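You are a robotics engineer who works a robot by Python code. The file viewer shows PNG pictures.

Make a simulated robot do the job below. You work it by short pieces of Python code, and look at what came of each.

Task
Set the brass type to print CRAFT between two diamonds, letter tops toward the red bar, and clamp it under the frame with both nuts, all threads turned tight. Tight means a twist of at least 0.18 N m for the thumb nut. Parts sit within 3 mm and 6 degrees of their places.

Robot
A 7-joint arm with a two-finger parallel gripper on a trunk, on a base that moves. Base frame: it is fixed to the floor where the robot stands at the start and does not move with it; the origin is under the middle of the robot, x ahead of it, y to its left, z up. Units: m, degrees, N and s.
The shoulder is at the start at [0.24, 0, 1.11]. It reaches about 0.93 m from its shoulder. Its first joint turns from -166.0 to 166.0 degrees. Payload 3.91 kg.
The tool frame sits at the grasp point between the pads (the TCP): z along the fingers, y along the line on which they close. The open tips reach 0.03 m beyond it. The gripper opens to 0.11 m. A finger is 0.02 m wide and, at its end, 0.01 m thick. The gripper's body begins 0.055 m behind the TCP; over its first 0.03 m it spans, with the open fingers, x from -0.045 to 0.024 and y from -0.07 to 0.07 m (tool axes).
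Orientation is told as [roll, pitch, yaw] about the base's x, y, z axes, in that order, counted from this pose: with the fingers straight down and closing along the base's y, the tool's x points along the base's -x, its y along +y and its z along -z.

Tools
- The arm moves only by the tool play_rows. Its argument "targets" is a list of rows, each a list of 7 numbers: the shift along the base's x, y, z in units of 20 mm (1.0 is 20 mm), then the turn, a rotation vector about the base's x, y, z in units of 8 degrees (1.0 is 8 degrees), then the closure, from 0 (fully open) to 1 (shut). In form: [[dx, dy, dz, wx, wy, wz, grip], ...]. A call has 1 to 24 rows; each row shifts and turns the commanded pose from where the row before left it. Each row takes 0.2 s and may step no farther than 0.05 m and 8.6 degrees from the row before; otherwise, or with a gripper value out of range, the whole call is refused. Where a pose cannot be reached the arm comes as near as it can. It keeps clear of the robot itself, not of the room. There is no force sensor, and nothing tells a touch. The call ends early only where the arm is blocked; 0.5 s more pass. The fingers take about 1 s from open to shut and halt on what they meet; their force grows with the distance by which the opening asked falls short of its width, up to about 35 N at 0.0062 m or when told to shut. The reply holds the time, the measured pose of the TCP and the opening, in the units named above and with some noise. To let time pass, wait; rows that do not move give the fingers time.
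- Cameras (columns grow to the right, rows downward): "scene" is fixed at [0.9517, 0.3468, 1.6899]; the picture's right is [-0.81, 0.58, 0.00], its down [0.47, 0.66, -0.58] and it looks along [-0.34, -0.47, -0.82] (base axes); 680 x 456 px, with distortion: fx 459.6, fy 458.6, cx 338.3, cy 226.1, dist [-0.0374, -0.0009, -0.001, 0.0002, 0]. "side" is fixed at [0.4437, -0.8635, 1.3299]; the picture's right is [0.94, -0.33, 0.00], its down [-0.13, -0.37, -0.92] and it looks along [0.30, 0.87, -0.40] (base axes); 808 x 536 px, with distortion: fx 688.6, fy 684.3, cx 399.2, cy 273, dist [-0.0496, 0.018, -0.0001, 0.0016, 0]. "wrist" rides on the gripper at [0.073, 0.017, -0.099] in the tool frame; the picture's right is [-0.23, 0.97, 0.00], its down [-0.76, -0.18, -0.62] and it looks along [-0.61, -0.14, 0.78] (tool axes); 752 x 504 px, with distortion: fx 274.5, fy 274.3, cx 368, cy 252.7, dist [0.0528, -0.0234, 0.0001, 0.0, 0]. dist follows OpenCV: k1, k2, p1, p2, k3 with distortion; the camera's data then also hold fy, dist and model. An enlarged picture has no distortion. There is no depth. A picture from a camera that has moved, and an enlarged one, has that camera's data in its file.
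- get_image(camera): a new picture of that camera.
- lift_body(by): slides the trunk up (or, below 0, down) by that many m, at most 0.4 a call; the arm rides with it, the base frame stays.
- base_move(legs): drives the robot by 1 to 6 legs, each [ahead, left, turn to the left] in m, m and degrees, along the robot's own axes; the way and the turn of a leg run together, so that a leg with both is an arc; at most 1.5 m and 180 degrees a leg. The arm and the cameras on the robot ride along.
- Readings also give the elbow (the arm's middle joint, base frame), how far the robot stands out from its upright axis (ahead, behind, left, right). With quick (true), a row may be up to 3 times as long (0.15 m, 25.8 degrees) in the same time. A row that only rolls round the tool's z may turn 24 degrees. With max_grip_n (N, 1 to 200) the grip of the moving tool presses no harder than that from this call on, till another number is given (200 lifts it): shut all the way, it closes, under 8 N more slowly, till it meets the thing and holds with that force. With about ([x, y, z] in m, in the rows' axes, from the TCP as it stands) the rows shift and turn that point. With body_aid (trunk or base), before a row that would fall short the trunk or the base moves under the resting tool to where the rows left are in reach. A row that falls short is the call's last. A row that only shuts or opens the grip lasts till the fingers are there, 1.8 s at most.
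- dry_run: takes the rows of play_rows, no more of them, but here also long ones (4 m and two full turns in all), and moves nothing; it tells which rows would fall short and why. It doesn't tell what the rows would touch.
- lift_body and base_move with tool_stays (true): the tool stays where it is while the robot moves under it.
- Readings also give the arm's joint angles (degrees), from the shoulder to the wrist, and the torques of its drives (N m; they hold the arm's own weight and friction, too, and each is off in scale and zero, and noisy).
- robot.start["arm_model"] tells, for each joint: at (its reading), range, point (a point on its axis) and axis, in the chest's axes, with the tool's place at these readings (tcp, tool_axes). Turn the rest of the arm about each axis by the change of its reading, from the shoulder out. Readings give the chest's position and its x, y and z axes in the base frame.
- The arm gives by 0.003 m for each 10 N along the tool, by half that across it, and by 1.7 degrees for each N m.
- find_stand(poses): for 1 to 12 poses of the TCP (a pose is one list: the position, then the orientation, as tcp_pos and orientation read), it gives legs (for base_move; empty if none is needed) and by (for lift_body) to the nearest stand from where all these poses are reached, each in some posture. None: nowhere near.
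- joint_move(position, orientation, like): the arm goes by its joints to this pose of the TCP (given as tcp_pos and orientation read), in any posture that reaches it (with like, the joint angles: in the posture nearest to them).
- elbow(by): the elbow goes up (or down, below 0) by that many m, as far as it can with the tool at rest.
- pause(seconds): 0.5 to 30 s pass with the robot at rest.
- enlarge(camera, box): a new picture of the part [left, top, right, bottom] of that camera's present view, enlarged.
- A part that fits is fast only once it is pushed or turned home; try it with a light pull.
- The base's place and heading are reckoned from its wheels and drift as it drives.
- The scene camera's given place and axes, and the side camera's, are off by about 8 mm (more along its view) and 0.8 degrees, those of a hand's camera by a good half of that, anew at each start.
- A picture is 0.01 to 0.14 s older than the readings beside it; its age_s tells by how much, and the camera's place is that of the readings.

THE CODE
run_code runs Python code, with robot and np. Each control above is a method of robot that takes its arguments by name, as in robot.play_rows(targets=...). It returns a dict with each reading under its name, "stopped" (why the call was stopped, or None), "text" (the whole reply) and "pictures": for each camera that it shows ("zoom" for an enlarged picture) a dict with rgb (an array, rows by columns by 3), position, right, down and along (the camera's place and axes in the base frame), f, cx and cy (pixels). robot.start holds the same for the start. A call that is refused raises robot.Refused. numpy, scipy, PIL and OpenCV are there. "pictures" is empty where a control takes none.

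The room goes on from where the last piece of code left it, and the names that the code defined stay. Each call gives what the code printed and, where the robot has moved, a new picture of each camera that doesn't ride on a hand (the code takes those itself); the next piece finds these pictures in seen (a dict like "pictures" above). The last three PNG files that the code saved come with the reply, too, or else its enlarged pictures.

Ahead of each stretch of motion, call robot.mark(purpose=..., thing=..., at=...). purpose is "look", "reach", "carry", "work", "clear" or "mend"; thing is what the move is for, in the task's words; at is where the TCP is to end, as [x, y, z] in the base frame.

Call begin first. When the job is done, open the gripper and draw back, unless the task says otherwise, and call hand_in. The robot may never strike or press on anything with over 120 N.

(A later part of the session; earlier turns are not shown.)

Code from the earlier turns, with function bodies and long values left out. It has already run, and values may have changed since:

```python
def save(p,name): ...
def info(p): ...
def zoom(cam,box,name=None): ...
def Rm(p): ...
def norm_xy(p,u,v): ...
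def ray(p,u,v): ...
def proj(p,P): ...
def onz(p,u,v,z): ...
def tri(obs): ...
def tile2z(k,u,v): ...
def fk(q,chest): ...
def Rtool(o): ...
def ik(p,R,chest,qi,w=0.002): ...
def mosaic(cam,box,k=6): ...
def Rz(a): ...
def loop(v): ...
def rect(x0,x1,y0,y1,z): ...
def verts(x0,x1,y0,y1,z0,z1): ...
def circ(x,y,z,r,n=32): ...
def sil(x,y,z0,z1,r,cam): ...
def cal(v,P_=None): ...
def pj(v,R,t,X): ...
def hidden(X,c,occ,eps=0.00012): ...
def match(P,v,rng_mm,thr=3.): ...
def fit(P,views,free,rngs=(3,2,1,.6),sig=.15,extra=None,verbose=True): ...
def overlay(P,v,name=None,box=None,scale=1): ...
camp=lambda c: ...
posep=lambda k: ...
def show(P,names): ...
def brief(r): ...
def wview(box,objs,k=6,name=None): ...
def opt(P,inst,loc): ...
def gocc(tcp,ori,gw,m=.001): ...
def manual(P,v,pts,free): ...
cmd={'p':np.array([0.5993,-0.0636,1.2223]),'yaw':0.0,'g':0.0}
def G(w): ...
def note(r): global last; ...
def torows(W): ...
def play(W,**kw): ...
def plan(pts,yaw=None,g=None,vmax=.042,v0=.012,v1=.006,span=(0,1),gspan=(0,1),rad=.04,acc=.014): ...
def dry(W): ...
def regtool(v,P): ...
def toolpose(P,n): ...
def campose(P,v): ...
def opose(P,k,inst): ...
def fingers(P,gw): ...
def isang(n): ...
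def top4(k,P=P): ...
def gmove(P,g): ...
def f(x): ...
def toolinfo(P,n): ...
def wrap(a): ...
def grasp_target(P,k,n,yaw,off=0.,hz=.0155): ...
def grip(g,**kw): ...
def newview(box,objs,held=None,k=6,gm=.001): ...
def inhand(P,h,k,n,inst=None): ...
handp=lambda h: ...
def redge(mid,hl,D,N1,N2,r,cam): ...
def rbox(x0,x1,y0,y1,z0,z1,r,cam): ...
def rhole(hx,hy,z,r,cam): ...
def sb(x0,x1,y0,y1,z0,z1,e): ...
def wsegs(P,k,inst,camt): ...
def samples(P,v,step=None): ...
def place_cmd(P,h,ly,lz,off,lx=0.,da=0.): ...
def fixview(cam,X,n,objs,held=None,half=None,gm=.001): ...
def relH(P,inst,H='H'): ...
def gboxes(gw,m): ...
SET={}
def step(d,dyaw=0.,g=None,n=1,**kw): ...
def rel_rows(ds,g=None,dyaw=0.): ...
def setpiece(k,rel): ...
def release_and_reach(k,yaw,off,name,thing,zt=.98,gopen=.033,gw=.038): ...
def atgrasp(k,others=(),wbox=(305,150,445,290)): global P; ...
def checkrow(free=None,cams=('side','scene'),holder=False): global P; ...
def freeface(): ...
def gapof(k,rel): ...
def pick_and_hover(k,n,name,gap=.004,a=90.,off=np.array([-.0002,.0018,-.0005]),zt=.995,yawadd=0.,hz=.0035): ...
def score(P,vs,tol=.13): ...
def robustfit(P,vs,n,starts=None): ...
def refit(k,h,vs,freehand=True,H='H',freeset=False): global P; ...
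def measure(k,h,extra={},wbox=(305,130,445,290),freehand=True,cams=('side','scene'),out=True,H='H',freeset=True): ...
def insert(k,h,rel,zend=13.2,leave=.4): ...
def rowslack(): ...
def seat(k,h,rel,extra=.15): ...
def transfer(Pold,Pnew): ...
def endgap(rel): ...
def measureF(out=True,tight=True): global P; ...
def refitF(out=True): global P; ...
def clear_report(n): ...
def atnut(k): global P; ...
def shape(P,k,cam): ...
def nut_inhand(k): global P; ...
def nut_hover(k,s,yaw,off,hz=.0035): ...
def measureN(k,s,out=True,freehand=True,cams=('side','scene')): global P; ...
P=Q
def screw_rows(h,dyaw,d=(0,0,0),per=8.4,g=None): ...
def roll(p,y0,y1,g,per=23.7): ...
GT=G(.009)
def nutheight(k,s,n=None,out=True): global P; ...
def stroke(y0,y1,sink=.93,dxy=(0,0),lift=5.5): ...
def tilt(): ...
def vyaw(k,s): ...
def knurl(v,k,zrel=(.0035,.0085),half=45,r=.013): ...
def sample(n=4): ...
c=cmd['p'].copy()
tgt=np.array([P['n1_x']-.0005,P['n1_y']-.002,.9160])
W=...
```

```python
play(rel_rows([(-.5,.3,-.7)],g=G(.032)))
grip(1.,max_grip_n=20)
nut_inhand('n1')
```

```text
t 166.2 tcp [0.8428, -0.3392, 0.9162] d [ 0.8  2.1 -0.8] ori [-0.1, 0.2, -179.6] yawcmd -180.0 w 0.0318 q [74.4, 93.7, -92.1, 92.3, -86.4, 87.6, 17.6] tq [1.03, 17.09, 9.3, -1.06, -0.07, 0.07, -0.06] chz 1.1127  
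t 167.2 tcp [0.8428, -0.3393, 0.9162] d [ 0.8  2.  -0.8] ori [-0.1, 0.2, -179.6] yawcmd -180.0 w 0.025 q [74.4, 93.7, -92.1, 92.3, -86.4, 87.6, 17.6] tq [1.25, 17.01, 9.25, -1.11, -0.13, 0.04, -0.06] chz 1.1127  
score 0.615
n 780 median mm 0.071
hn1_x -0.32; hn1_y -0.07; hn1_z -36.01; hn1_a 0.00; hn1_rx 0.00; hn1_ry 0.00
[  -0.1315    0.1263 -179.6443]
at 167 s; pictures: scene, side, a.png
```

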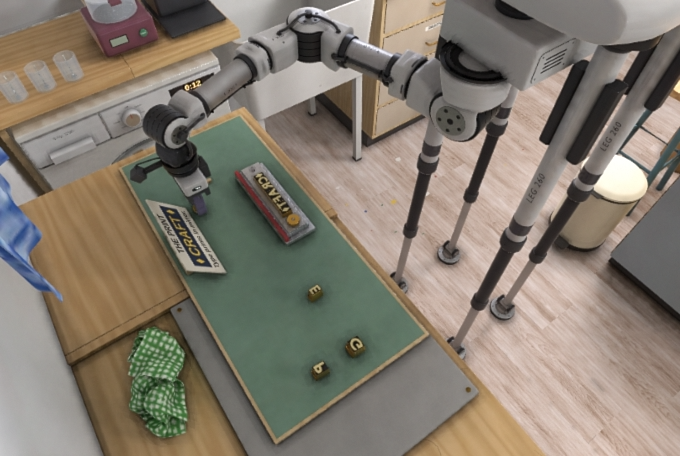

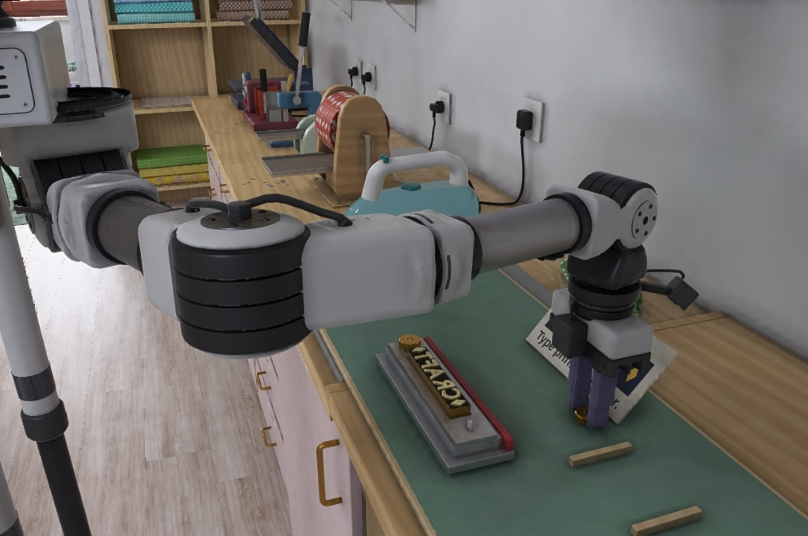

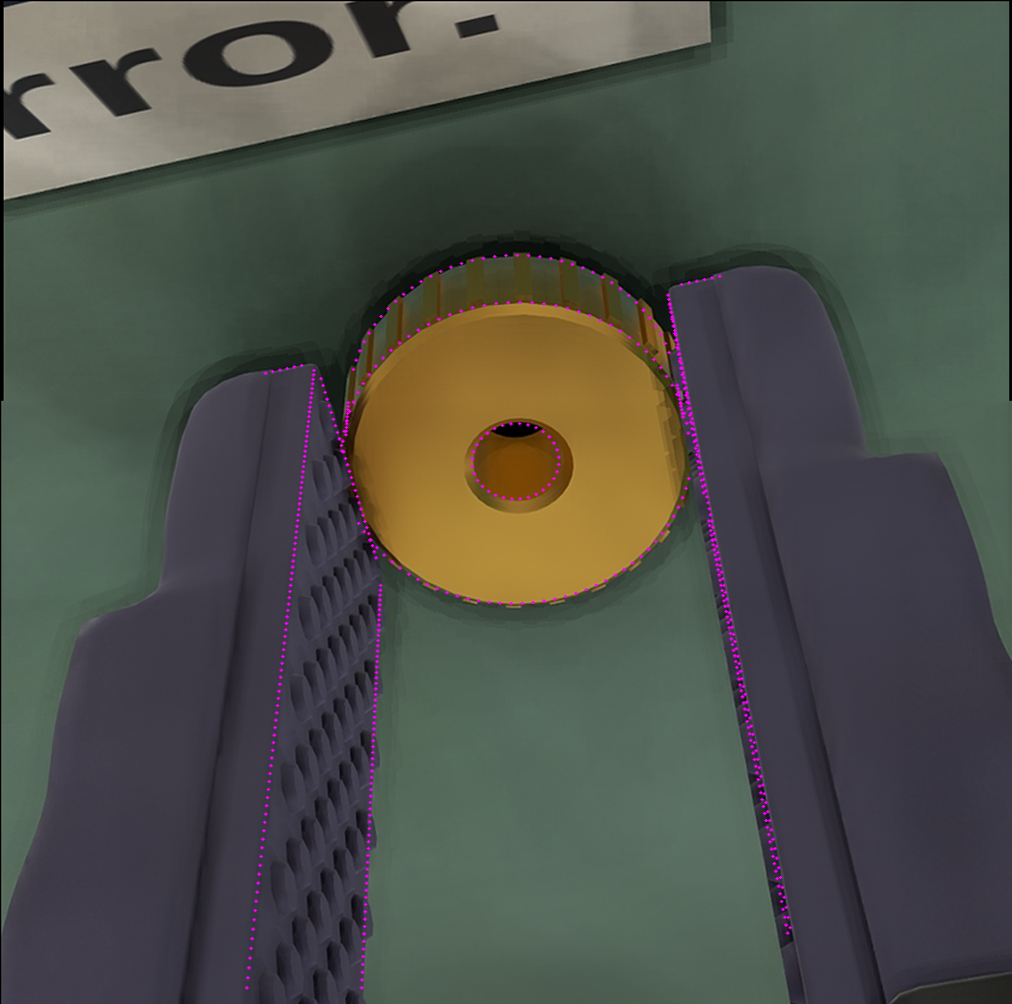

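```python
nut_hover('n1',-1,-60.,np.array([.0005,.0024,.0002]))
l=measureN('n1',-1)
```

```text
19 every row is in reach
t 171.4 tcp [0.7014, -0.343, 0.9621] d [0.4 4.4 1.8] ori [0.1, 0.0, -59.8] yawcmd -60.0 w 0.025 q [96.1, 91.7, -82.2, 116.8, -84.9, 96.1, -99.1] tq [0.88, 13.58, 8.74, -1.02, -0.07, 0.0, -0.06] chz 1.1096  
score 0.56
n 3236 median mm 0.11
v68_tx 0.03; v68_ty -0.66; v68_tz 0.76; v68_rx 0.03; v68_ry -0.12; v68_rz 0.15; hn1_x -0.51; hn1_y 0.12; hn1_z -35.57; hn1_rx -0.01; hn1_ry 0.19
nut [-0.09  0.99 45.64] axis lean [-0.09 -0.21] actual-cmd [0.22 3.1  1.72] score 0.563
at 171 s; pictures: scene, side, a.png, b.png, c.png
```

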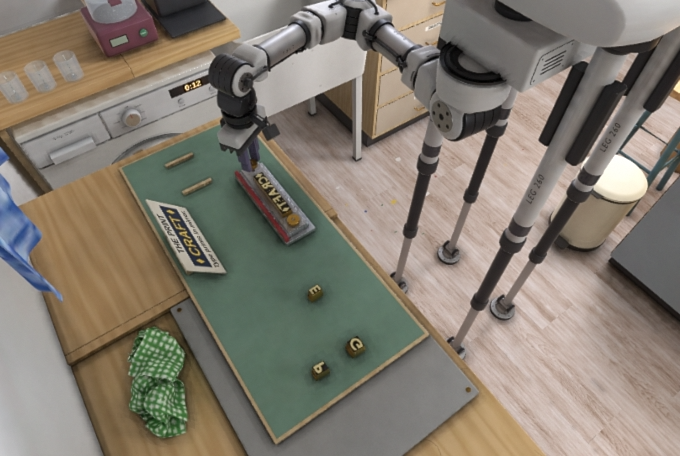

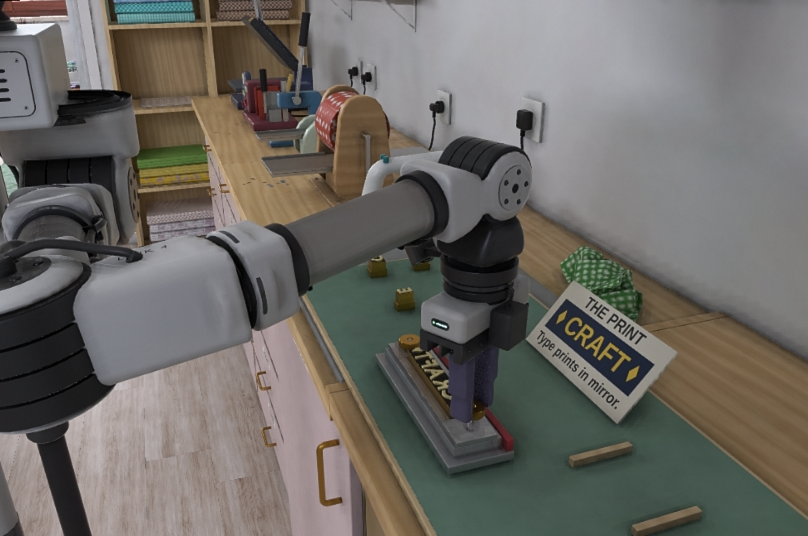

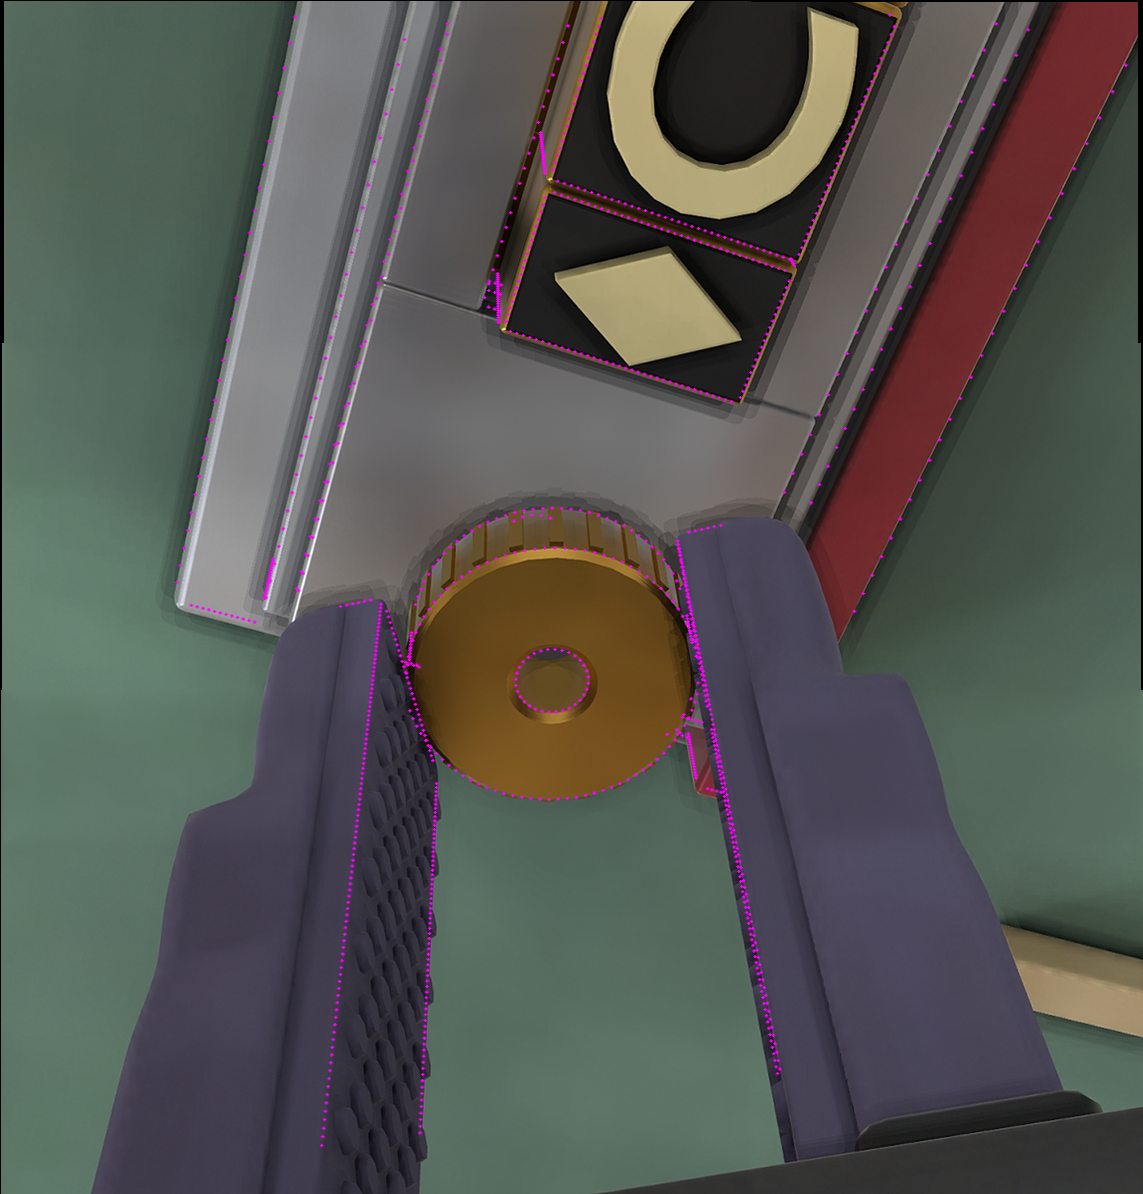

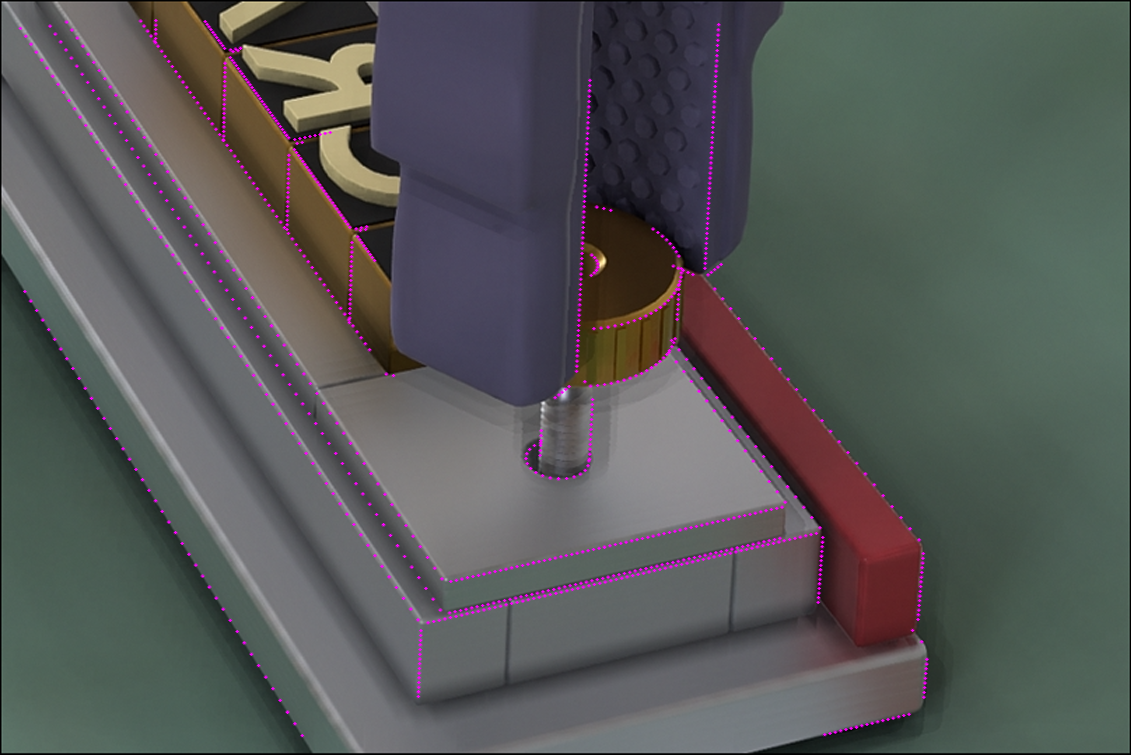

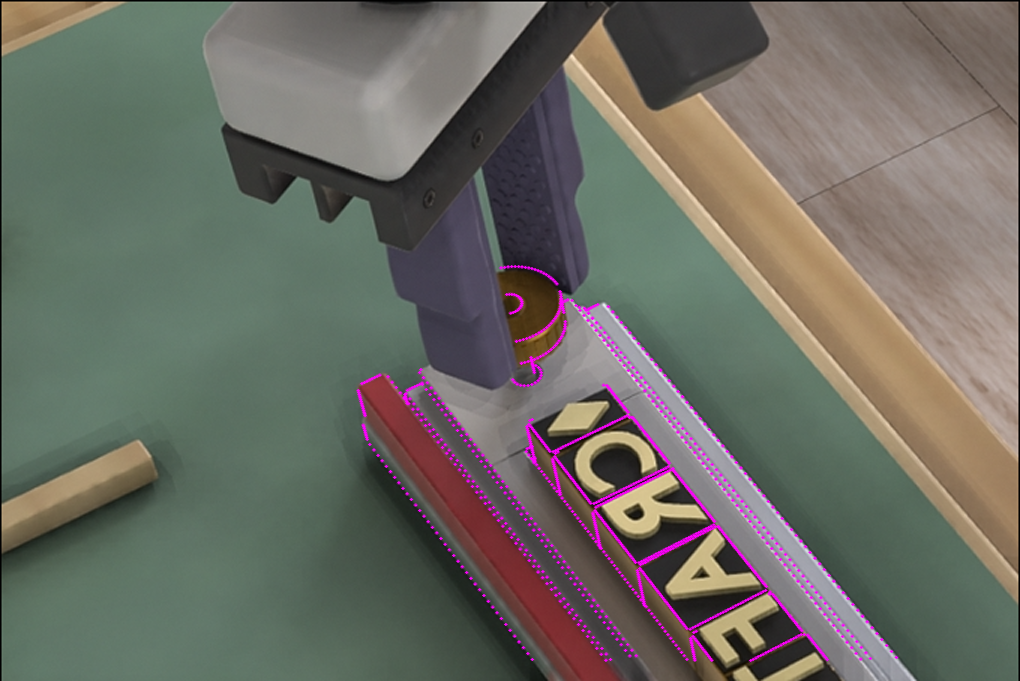

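```python
play(rel_rows([(.1,-.6,-2.5),(.1,-.7,-4.8)]))
l=measureN('n1',-1)
```

```text
t 171.9 tcp [0.7014, -0.3447, 0.9554] d [ 0.3  3.4 -0.1] ori [0.1, 0.1, -59.8] yawcmd -60.0 w 0.025 q [96.1, 91.3, -82.7, 116.7, -85.5, 95.8, -99.3] tq [0.21, 13.52, 7.92, -1.28, -0.18, -0.24, -0.01] chz 1.1096  
score 0.564
n 3174 median mm 0.109
v69_tx 0.71; v69_ty -0.37; v69_tz 0.52; v69_rx 0.14; v69_ry -0.07; v69_rz 0.09; hn1_x -0.47; hn1_y 0.19; hn1_z -35.60; hn1_rx 0.27; hn1_ry 0.11
nut [ 0.77  0.23 40.71] axis lean [-0.29 -0.42] actual-cmd [0.95 2.95 1.61] score 0.565
at 172 s; pictures: scene, side, a.png, b.png, c.png
```

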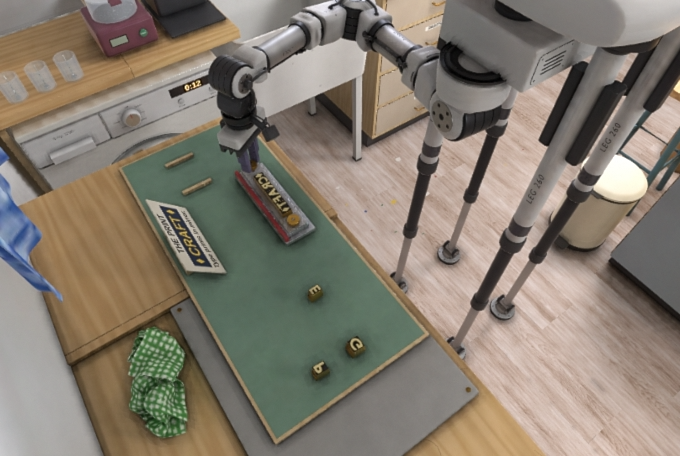

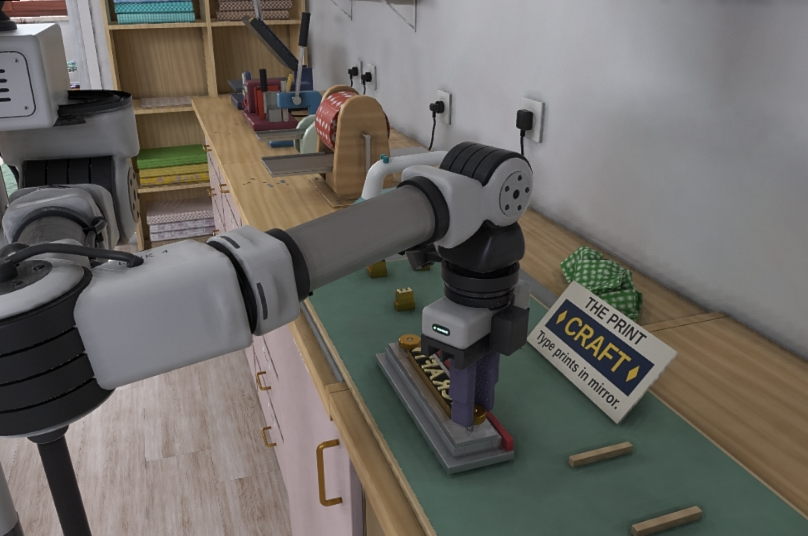

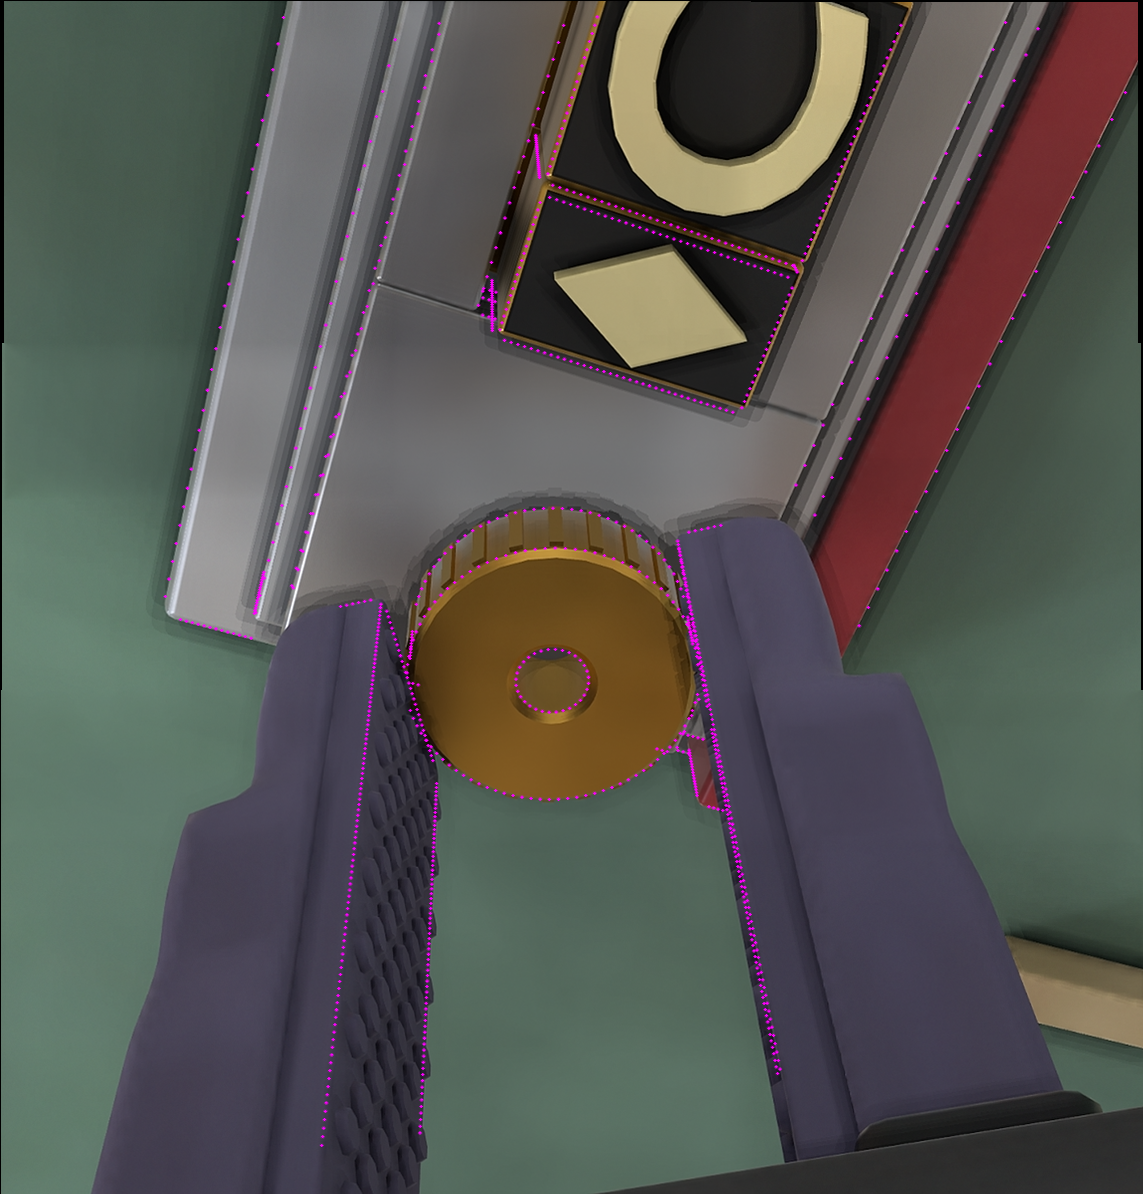

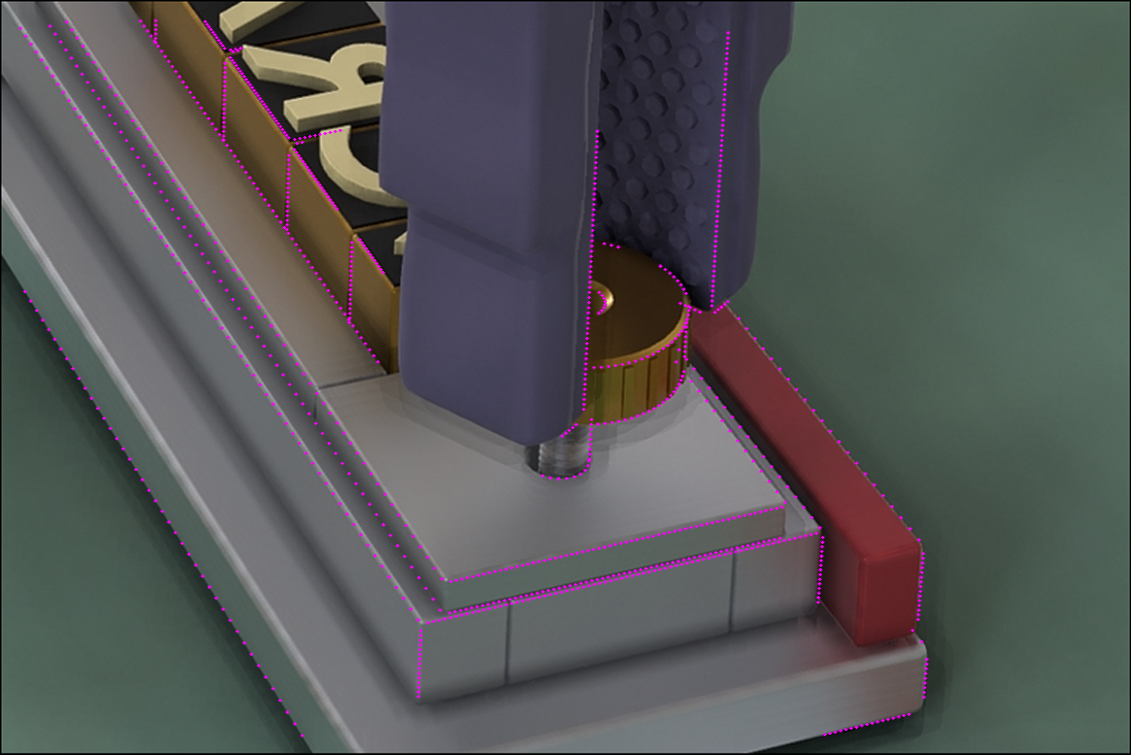

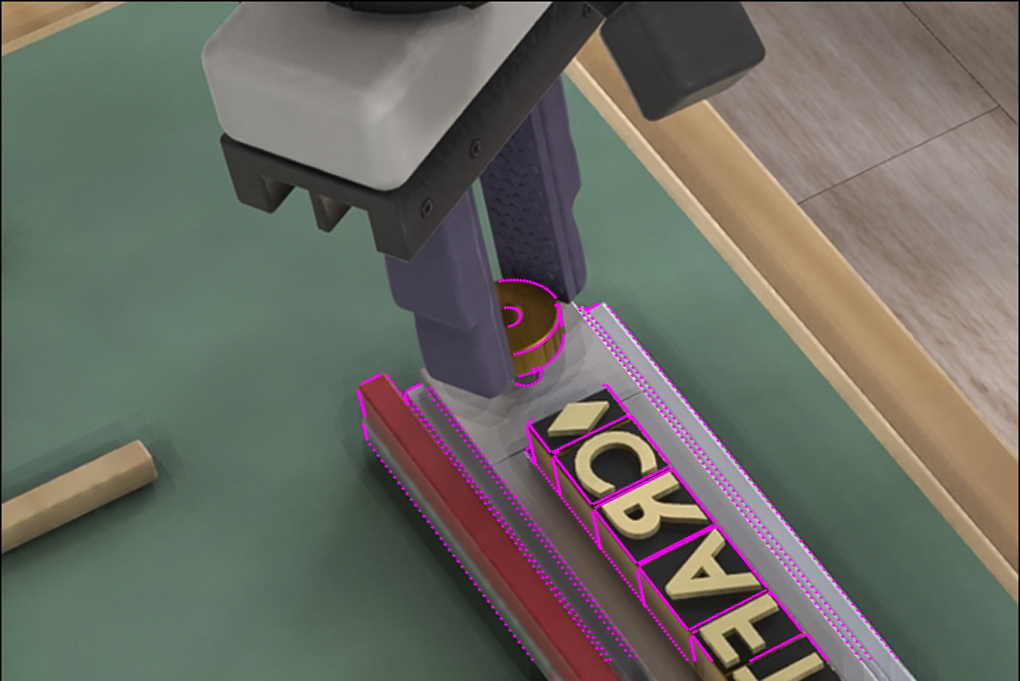

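```python
play(rel_rows([(-.7,-.2,-1.5),(-.7,-.2,-4.),(-.7,-.2,-6.8),(-.7,-.2,-9.3)]))
l=measureN('n1',-1)
```

```text
t 173.0 tcp [0.7013, -0.3447, 0.9508] d [0.9 3.6 4.6] ori [0.1, 0.0, -59.8] yawcmd -60.0 w 0.025 q [96.2, 90.9, -83.5, 116.9, -86.2, 95.3, -99.3] tq [1.61, 11.34, 5.91, -0.35, -0.31, -0.18, -0.02] chz 1.1098  
score 0.555
n 3076 median mm 0.104
v70_tx -0.18; v70_ty -0.84; v70_tz 0.33; v70_rx 0.14; v70_ry -0.17; v70_rz 0.04; hn1_x -0.74; hn1_y 0.17; hn1_z -35.73; hn1_rx 0.33; hn1_ry 0.66
nut [-0.26 -0.22 33.89] axis lean [-0.26 -0.88] actual-cmd [0.64 2.52 4.22] score 0.571
at 173 s; pictures: scene, side, a.png, b.png, c.png
```

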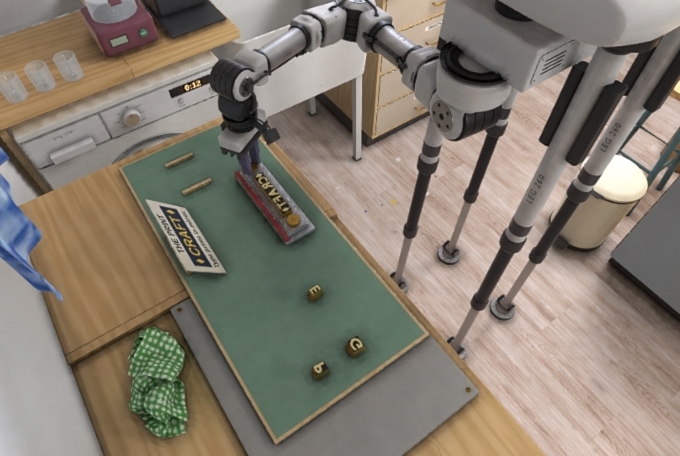

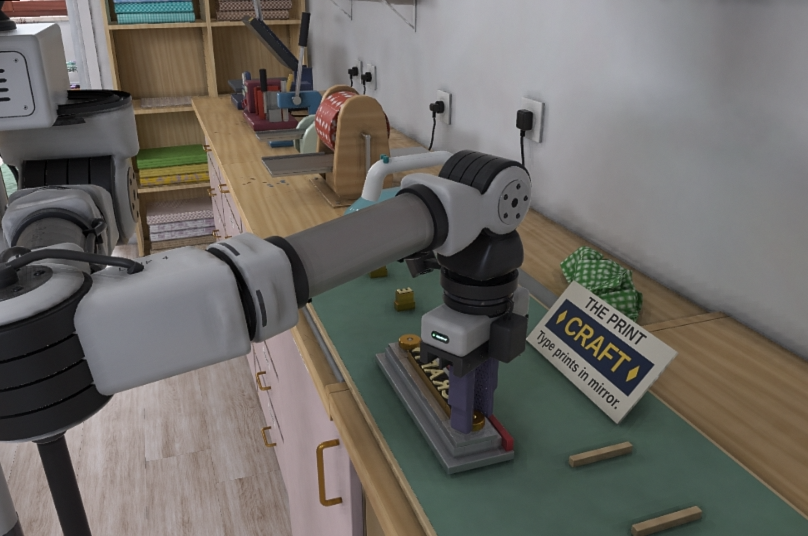

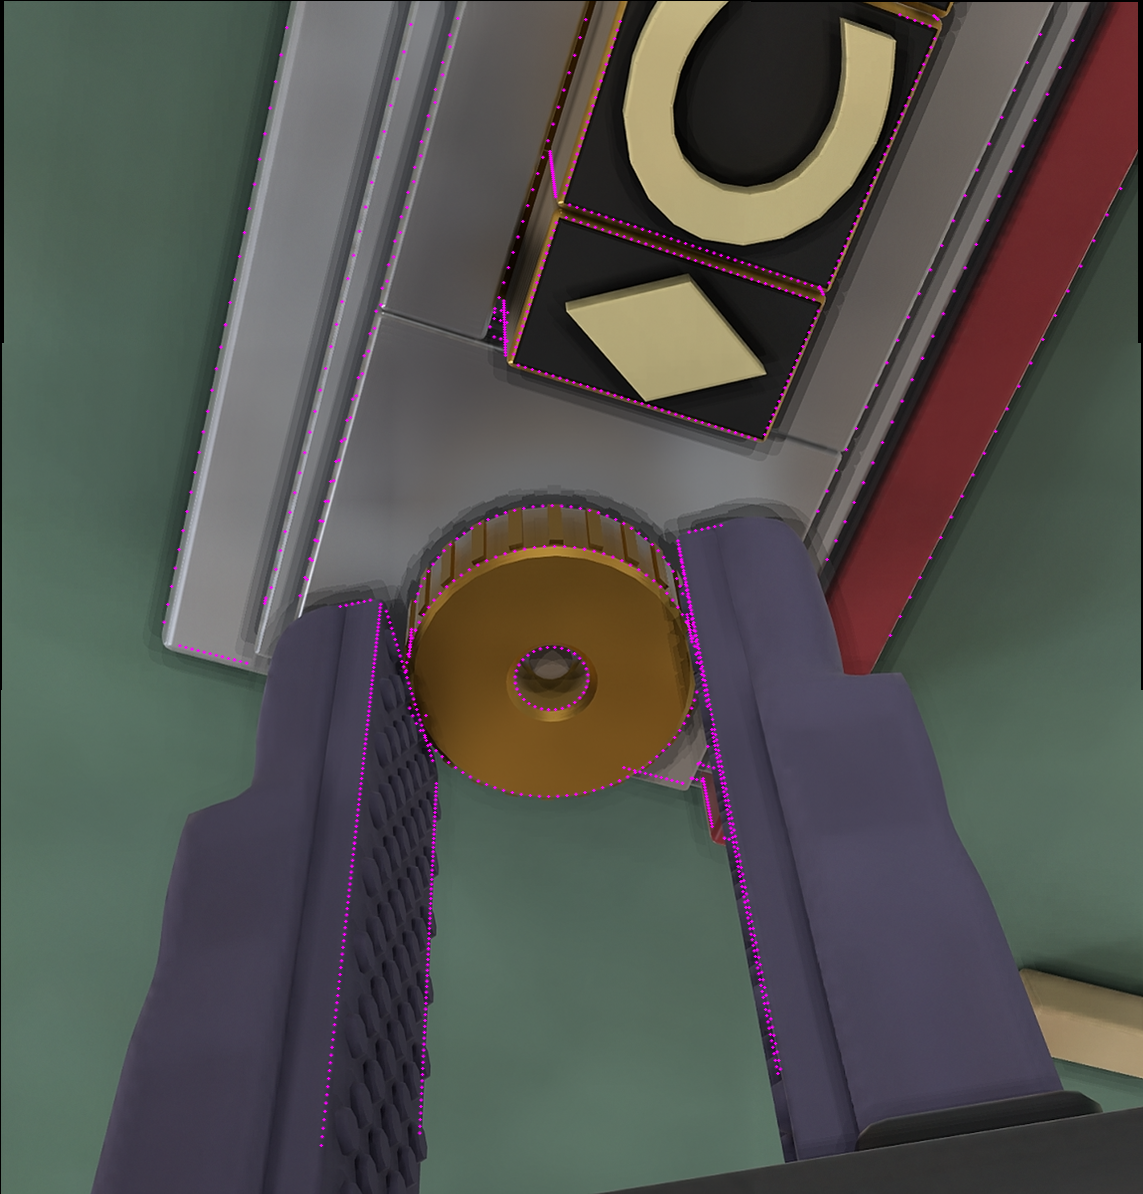

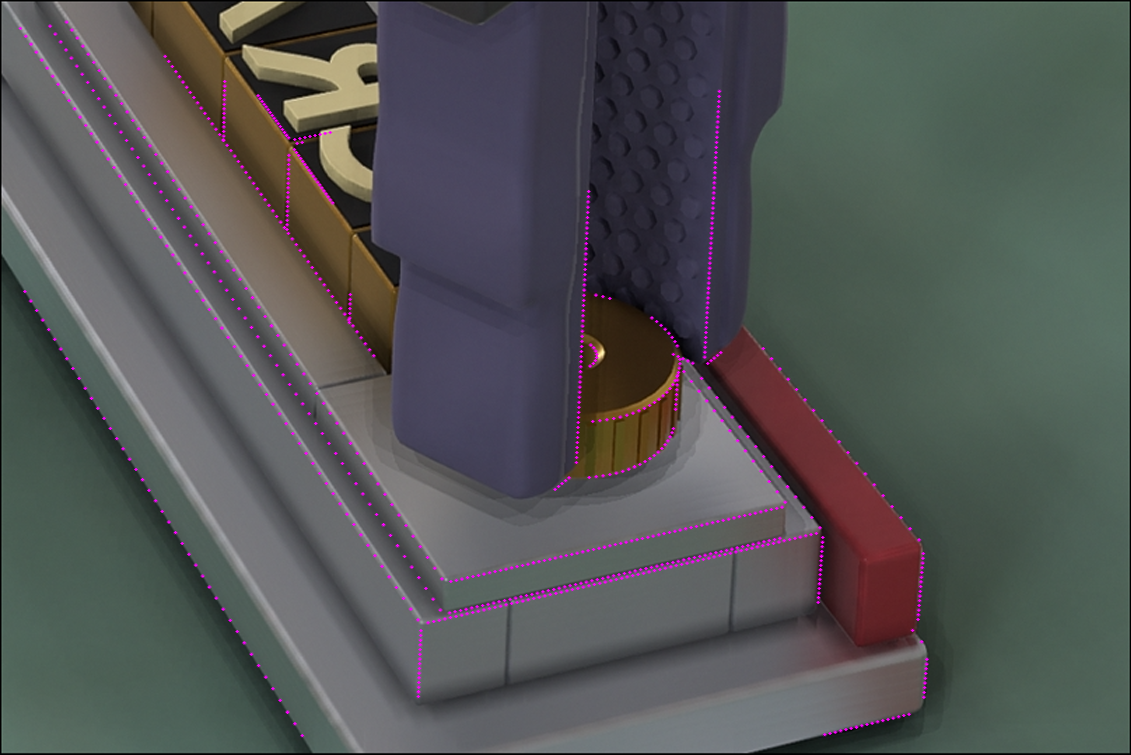

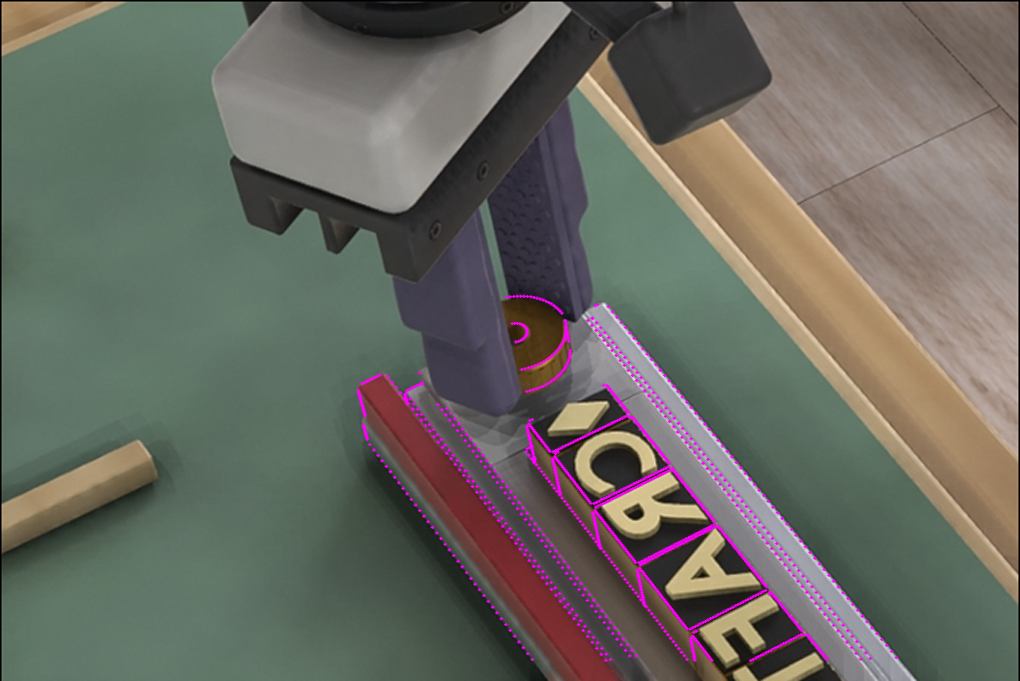

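```python
robot.mark(purpose='work',thing='second nut',at=cmd['p'].tolist())
play(screw_rows('hn1',-61.,(0,0,-.2)))
l=measureN('n1',-1)
```

```text
t 175.0 tcp [0.6995, -0.3449, 0.9493] d [-0.2  3.2  3.3] ori [0.3, 0.3, -120.2] yawcmd -121.0 w 0.025 q [96.7, 91.2, -84.5, 117.3, -86.5, 94.0, -39.0] tq [2.71, 12.67, 5.34, -0.21, -0.05, 0.73, -0.07] chz 1.1143  
score 0.546
n 3452 median mm 0.1
v71_tx 0.80; v71_ty -0.62; v71_tz 0.18; v71_rx 0.33; v71_ry -0.24; v71_rz 0.45; hn1_x -0.81; hn1_y 0.01; hn1_z -35.49; hn1_rx -0.16; hn1_ry 0.20
nut [ 0.06  0.25 33.29] axis lean [-0.57 -0.67] actual-cmd [0.9  2.65 3.58] score 0.552
at 175 s; pictures: scene, side, a.png, b.png, c.png
```

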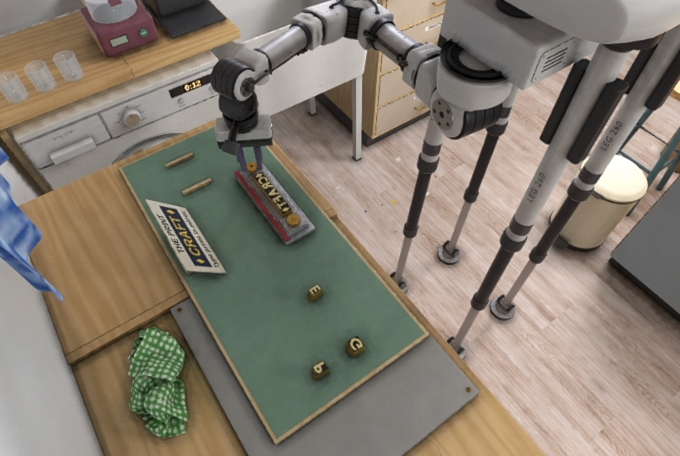

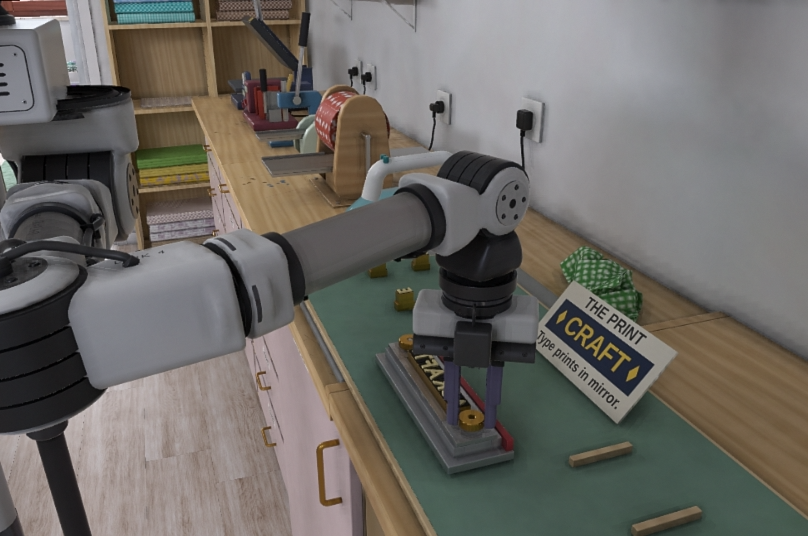

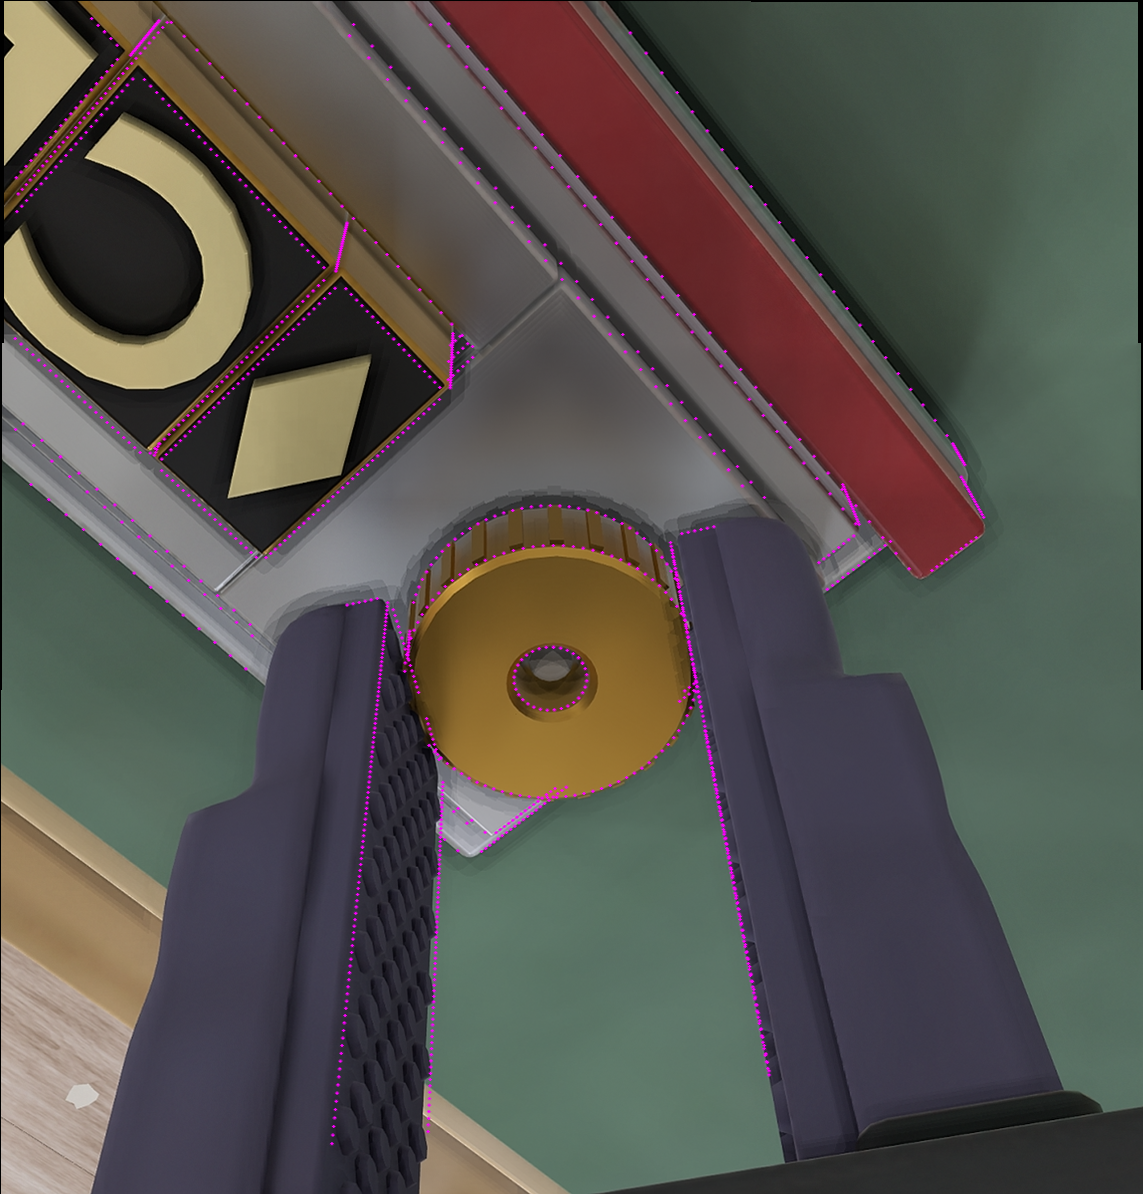

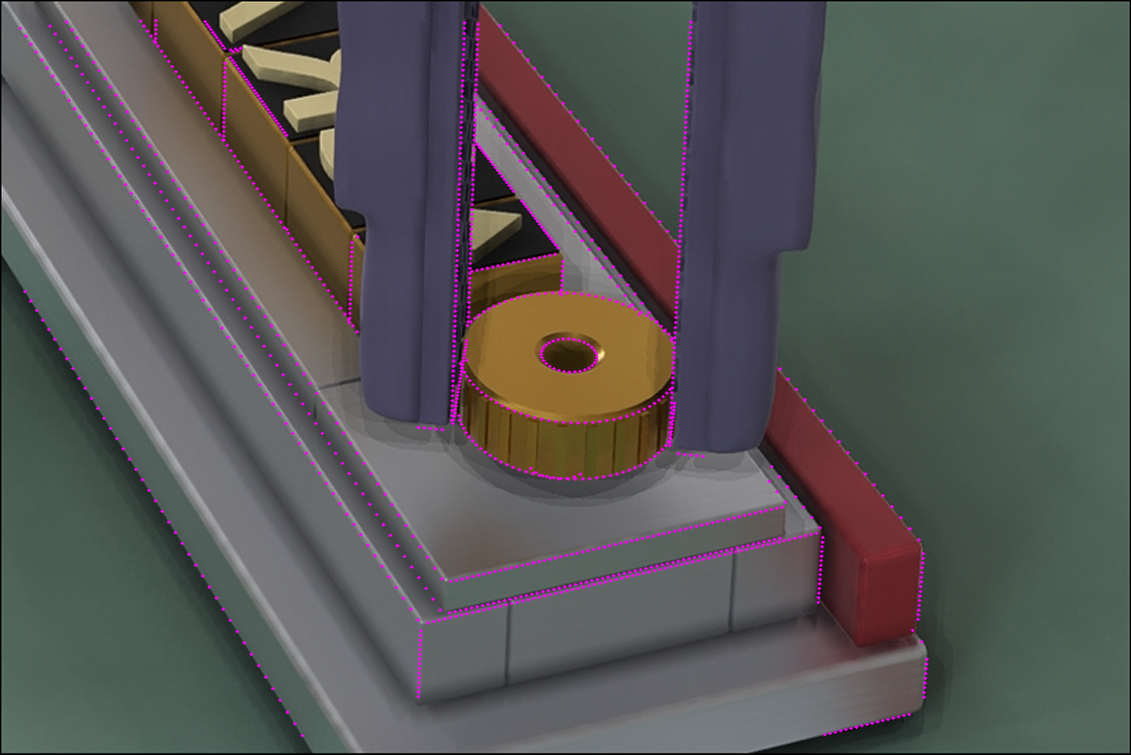

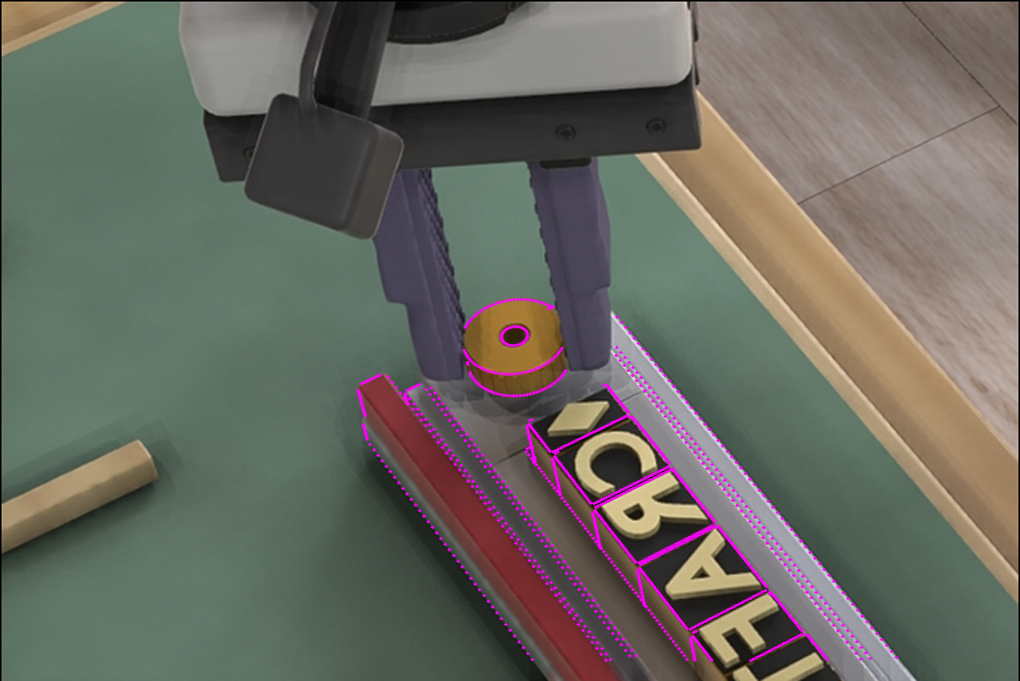

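```python
c=cmd['p'].copy(); y=cmd['yaw']; g31=G(.031)
a=c+[0,0,.002]; dn=c+np.array([.4,.4,5.6])/1000; up=dn+[0,0,.0058]
robot.mark(purpose='work',thing='second nut',at=dn.tolist())
play([[*a,y,1.],[*a,y,g31],[*((a+up)/2),y,g31],[*up,y,g31],[*up,y,GT],[*dn,y,GT]])
play(roll(dn,y,-324.,GT,23.95))
P['tn1_z']=.033
nutheight('n1',-1)
```

```text
t 178.4 tcp [0.7008, -0.3444, 0.9556] d [0.7 3.3 4. ] ori [0.2, 0.1, -120.4] yawcmd -121.0 w 0.0138 q [96.3, 91.8, -84.1, 117.0, -85.8, 94.4, -38.5] tq [1.61, 13.11, 6.75, -0.2, -0.18, -0.05, -0.11] chz 1.1144  
t 180.7 tcp [0.7005, -0.3446, 0.955] d [0.4 3.1 3.4] ori [0.0, 0.1, 36.4] yawcmd -324.0 w 0.0093 q [96.9, 100.0, -89.2, 117.0, -80.8, 86.3, 163.5] tq [0.94, 12.79, 7.05, -2.36, -0.51, -0.32, -0.02] chz 1.1148  
score 0.578
nut z 32.61 score 0.59 tips [-1.   -0.59 43.84] tips above nut base 11.23 actual-cmd [0.19 2.4  3.05]
at 181 s; pictures: scene, side, a.png, b.png
```

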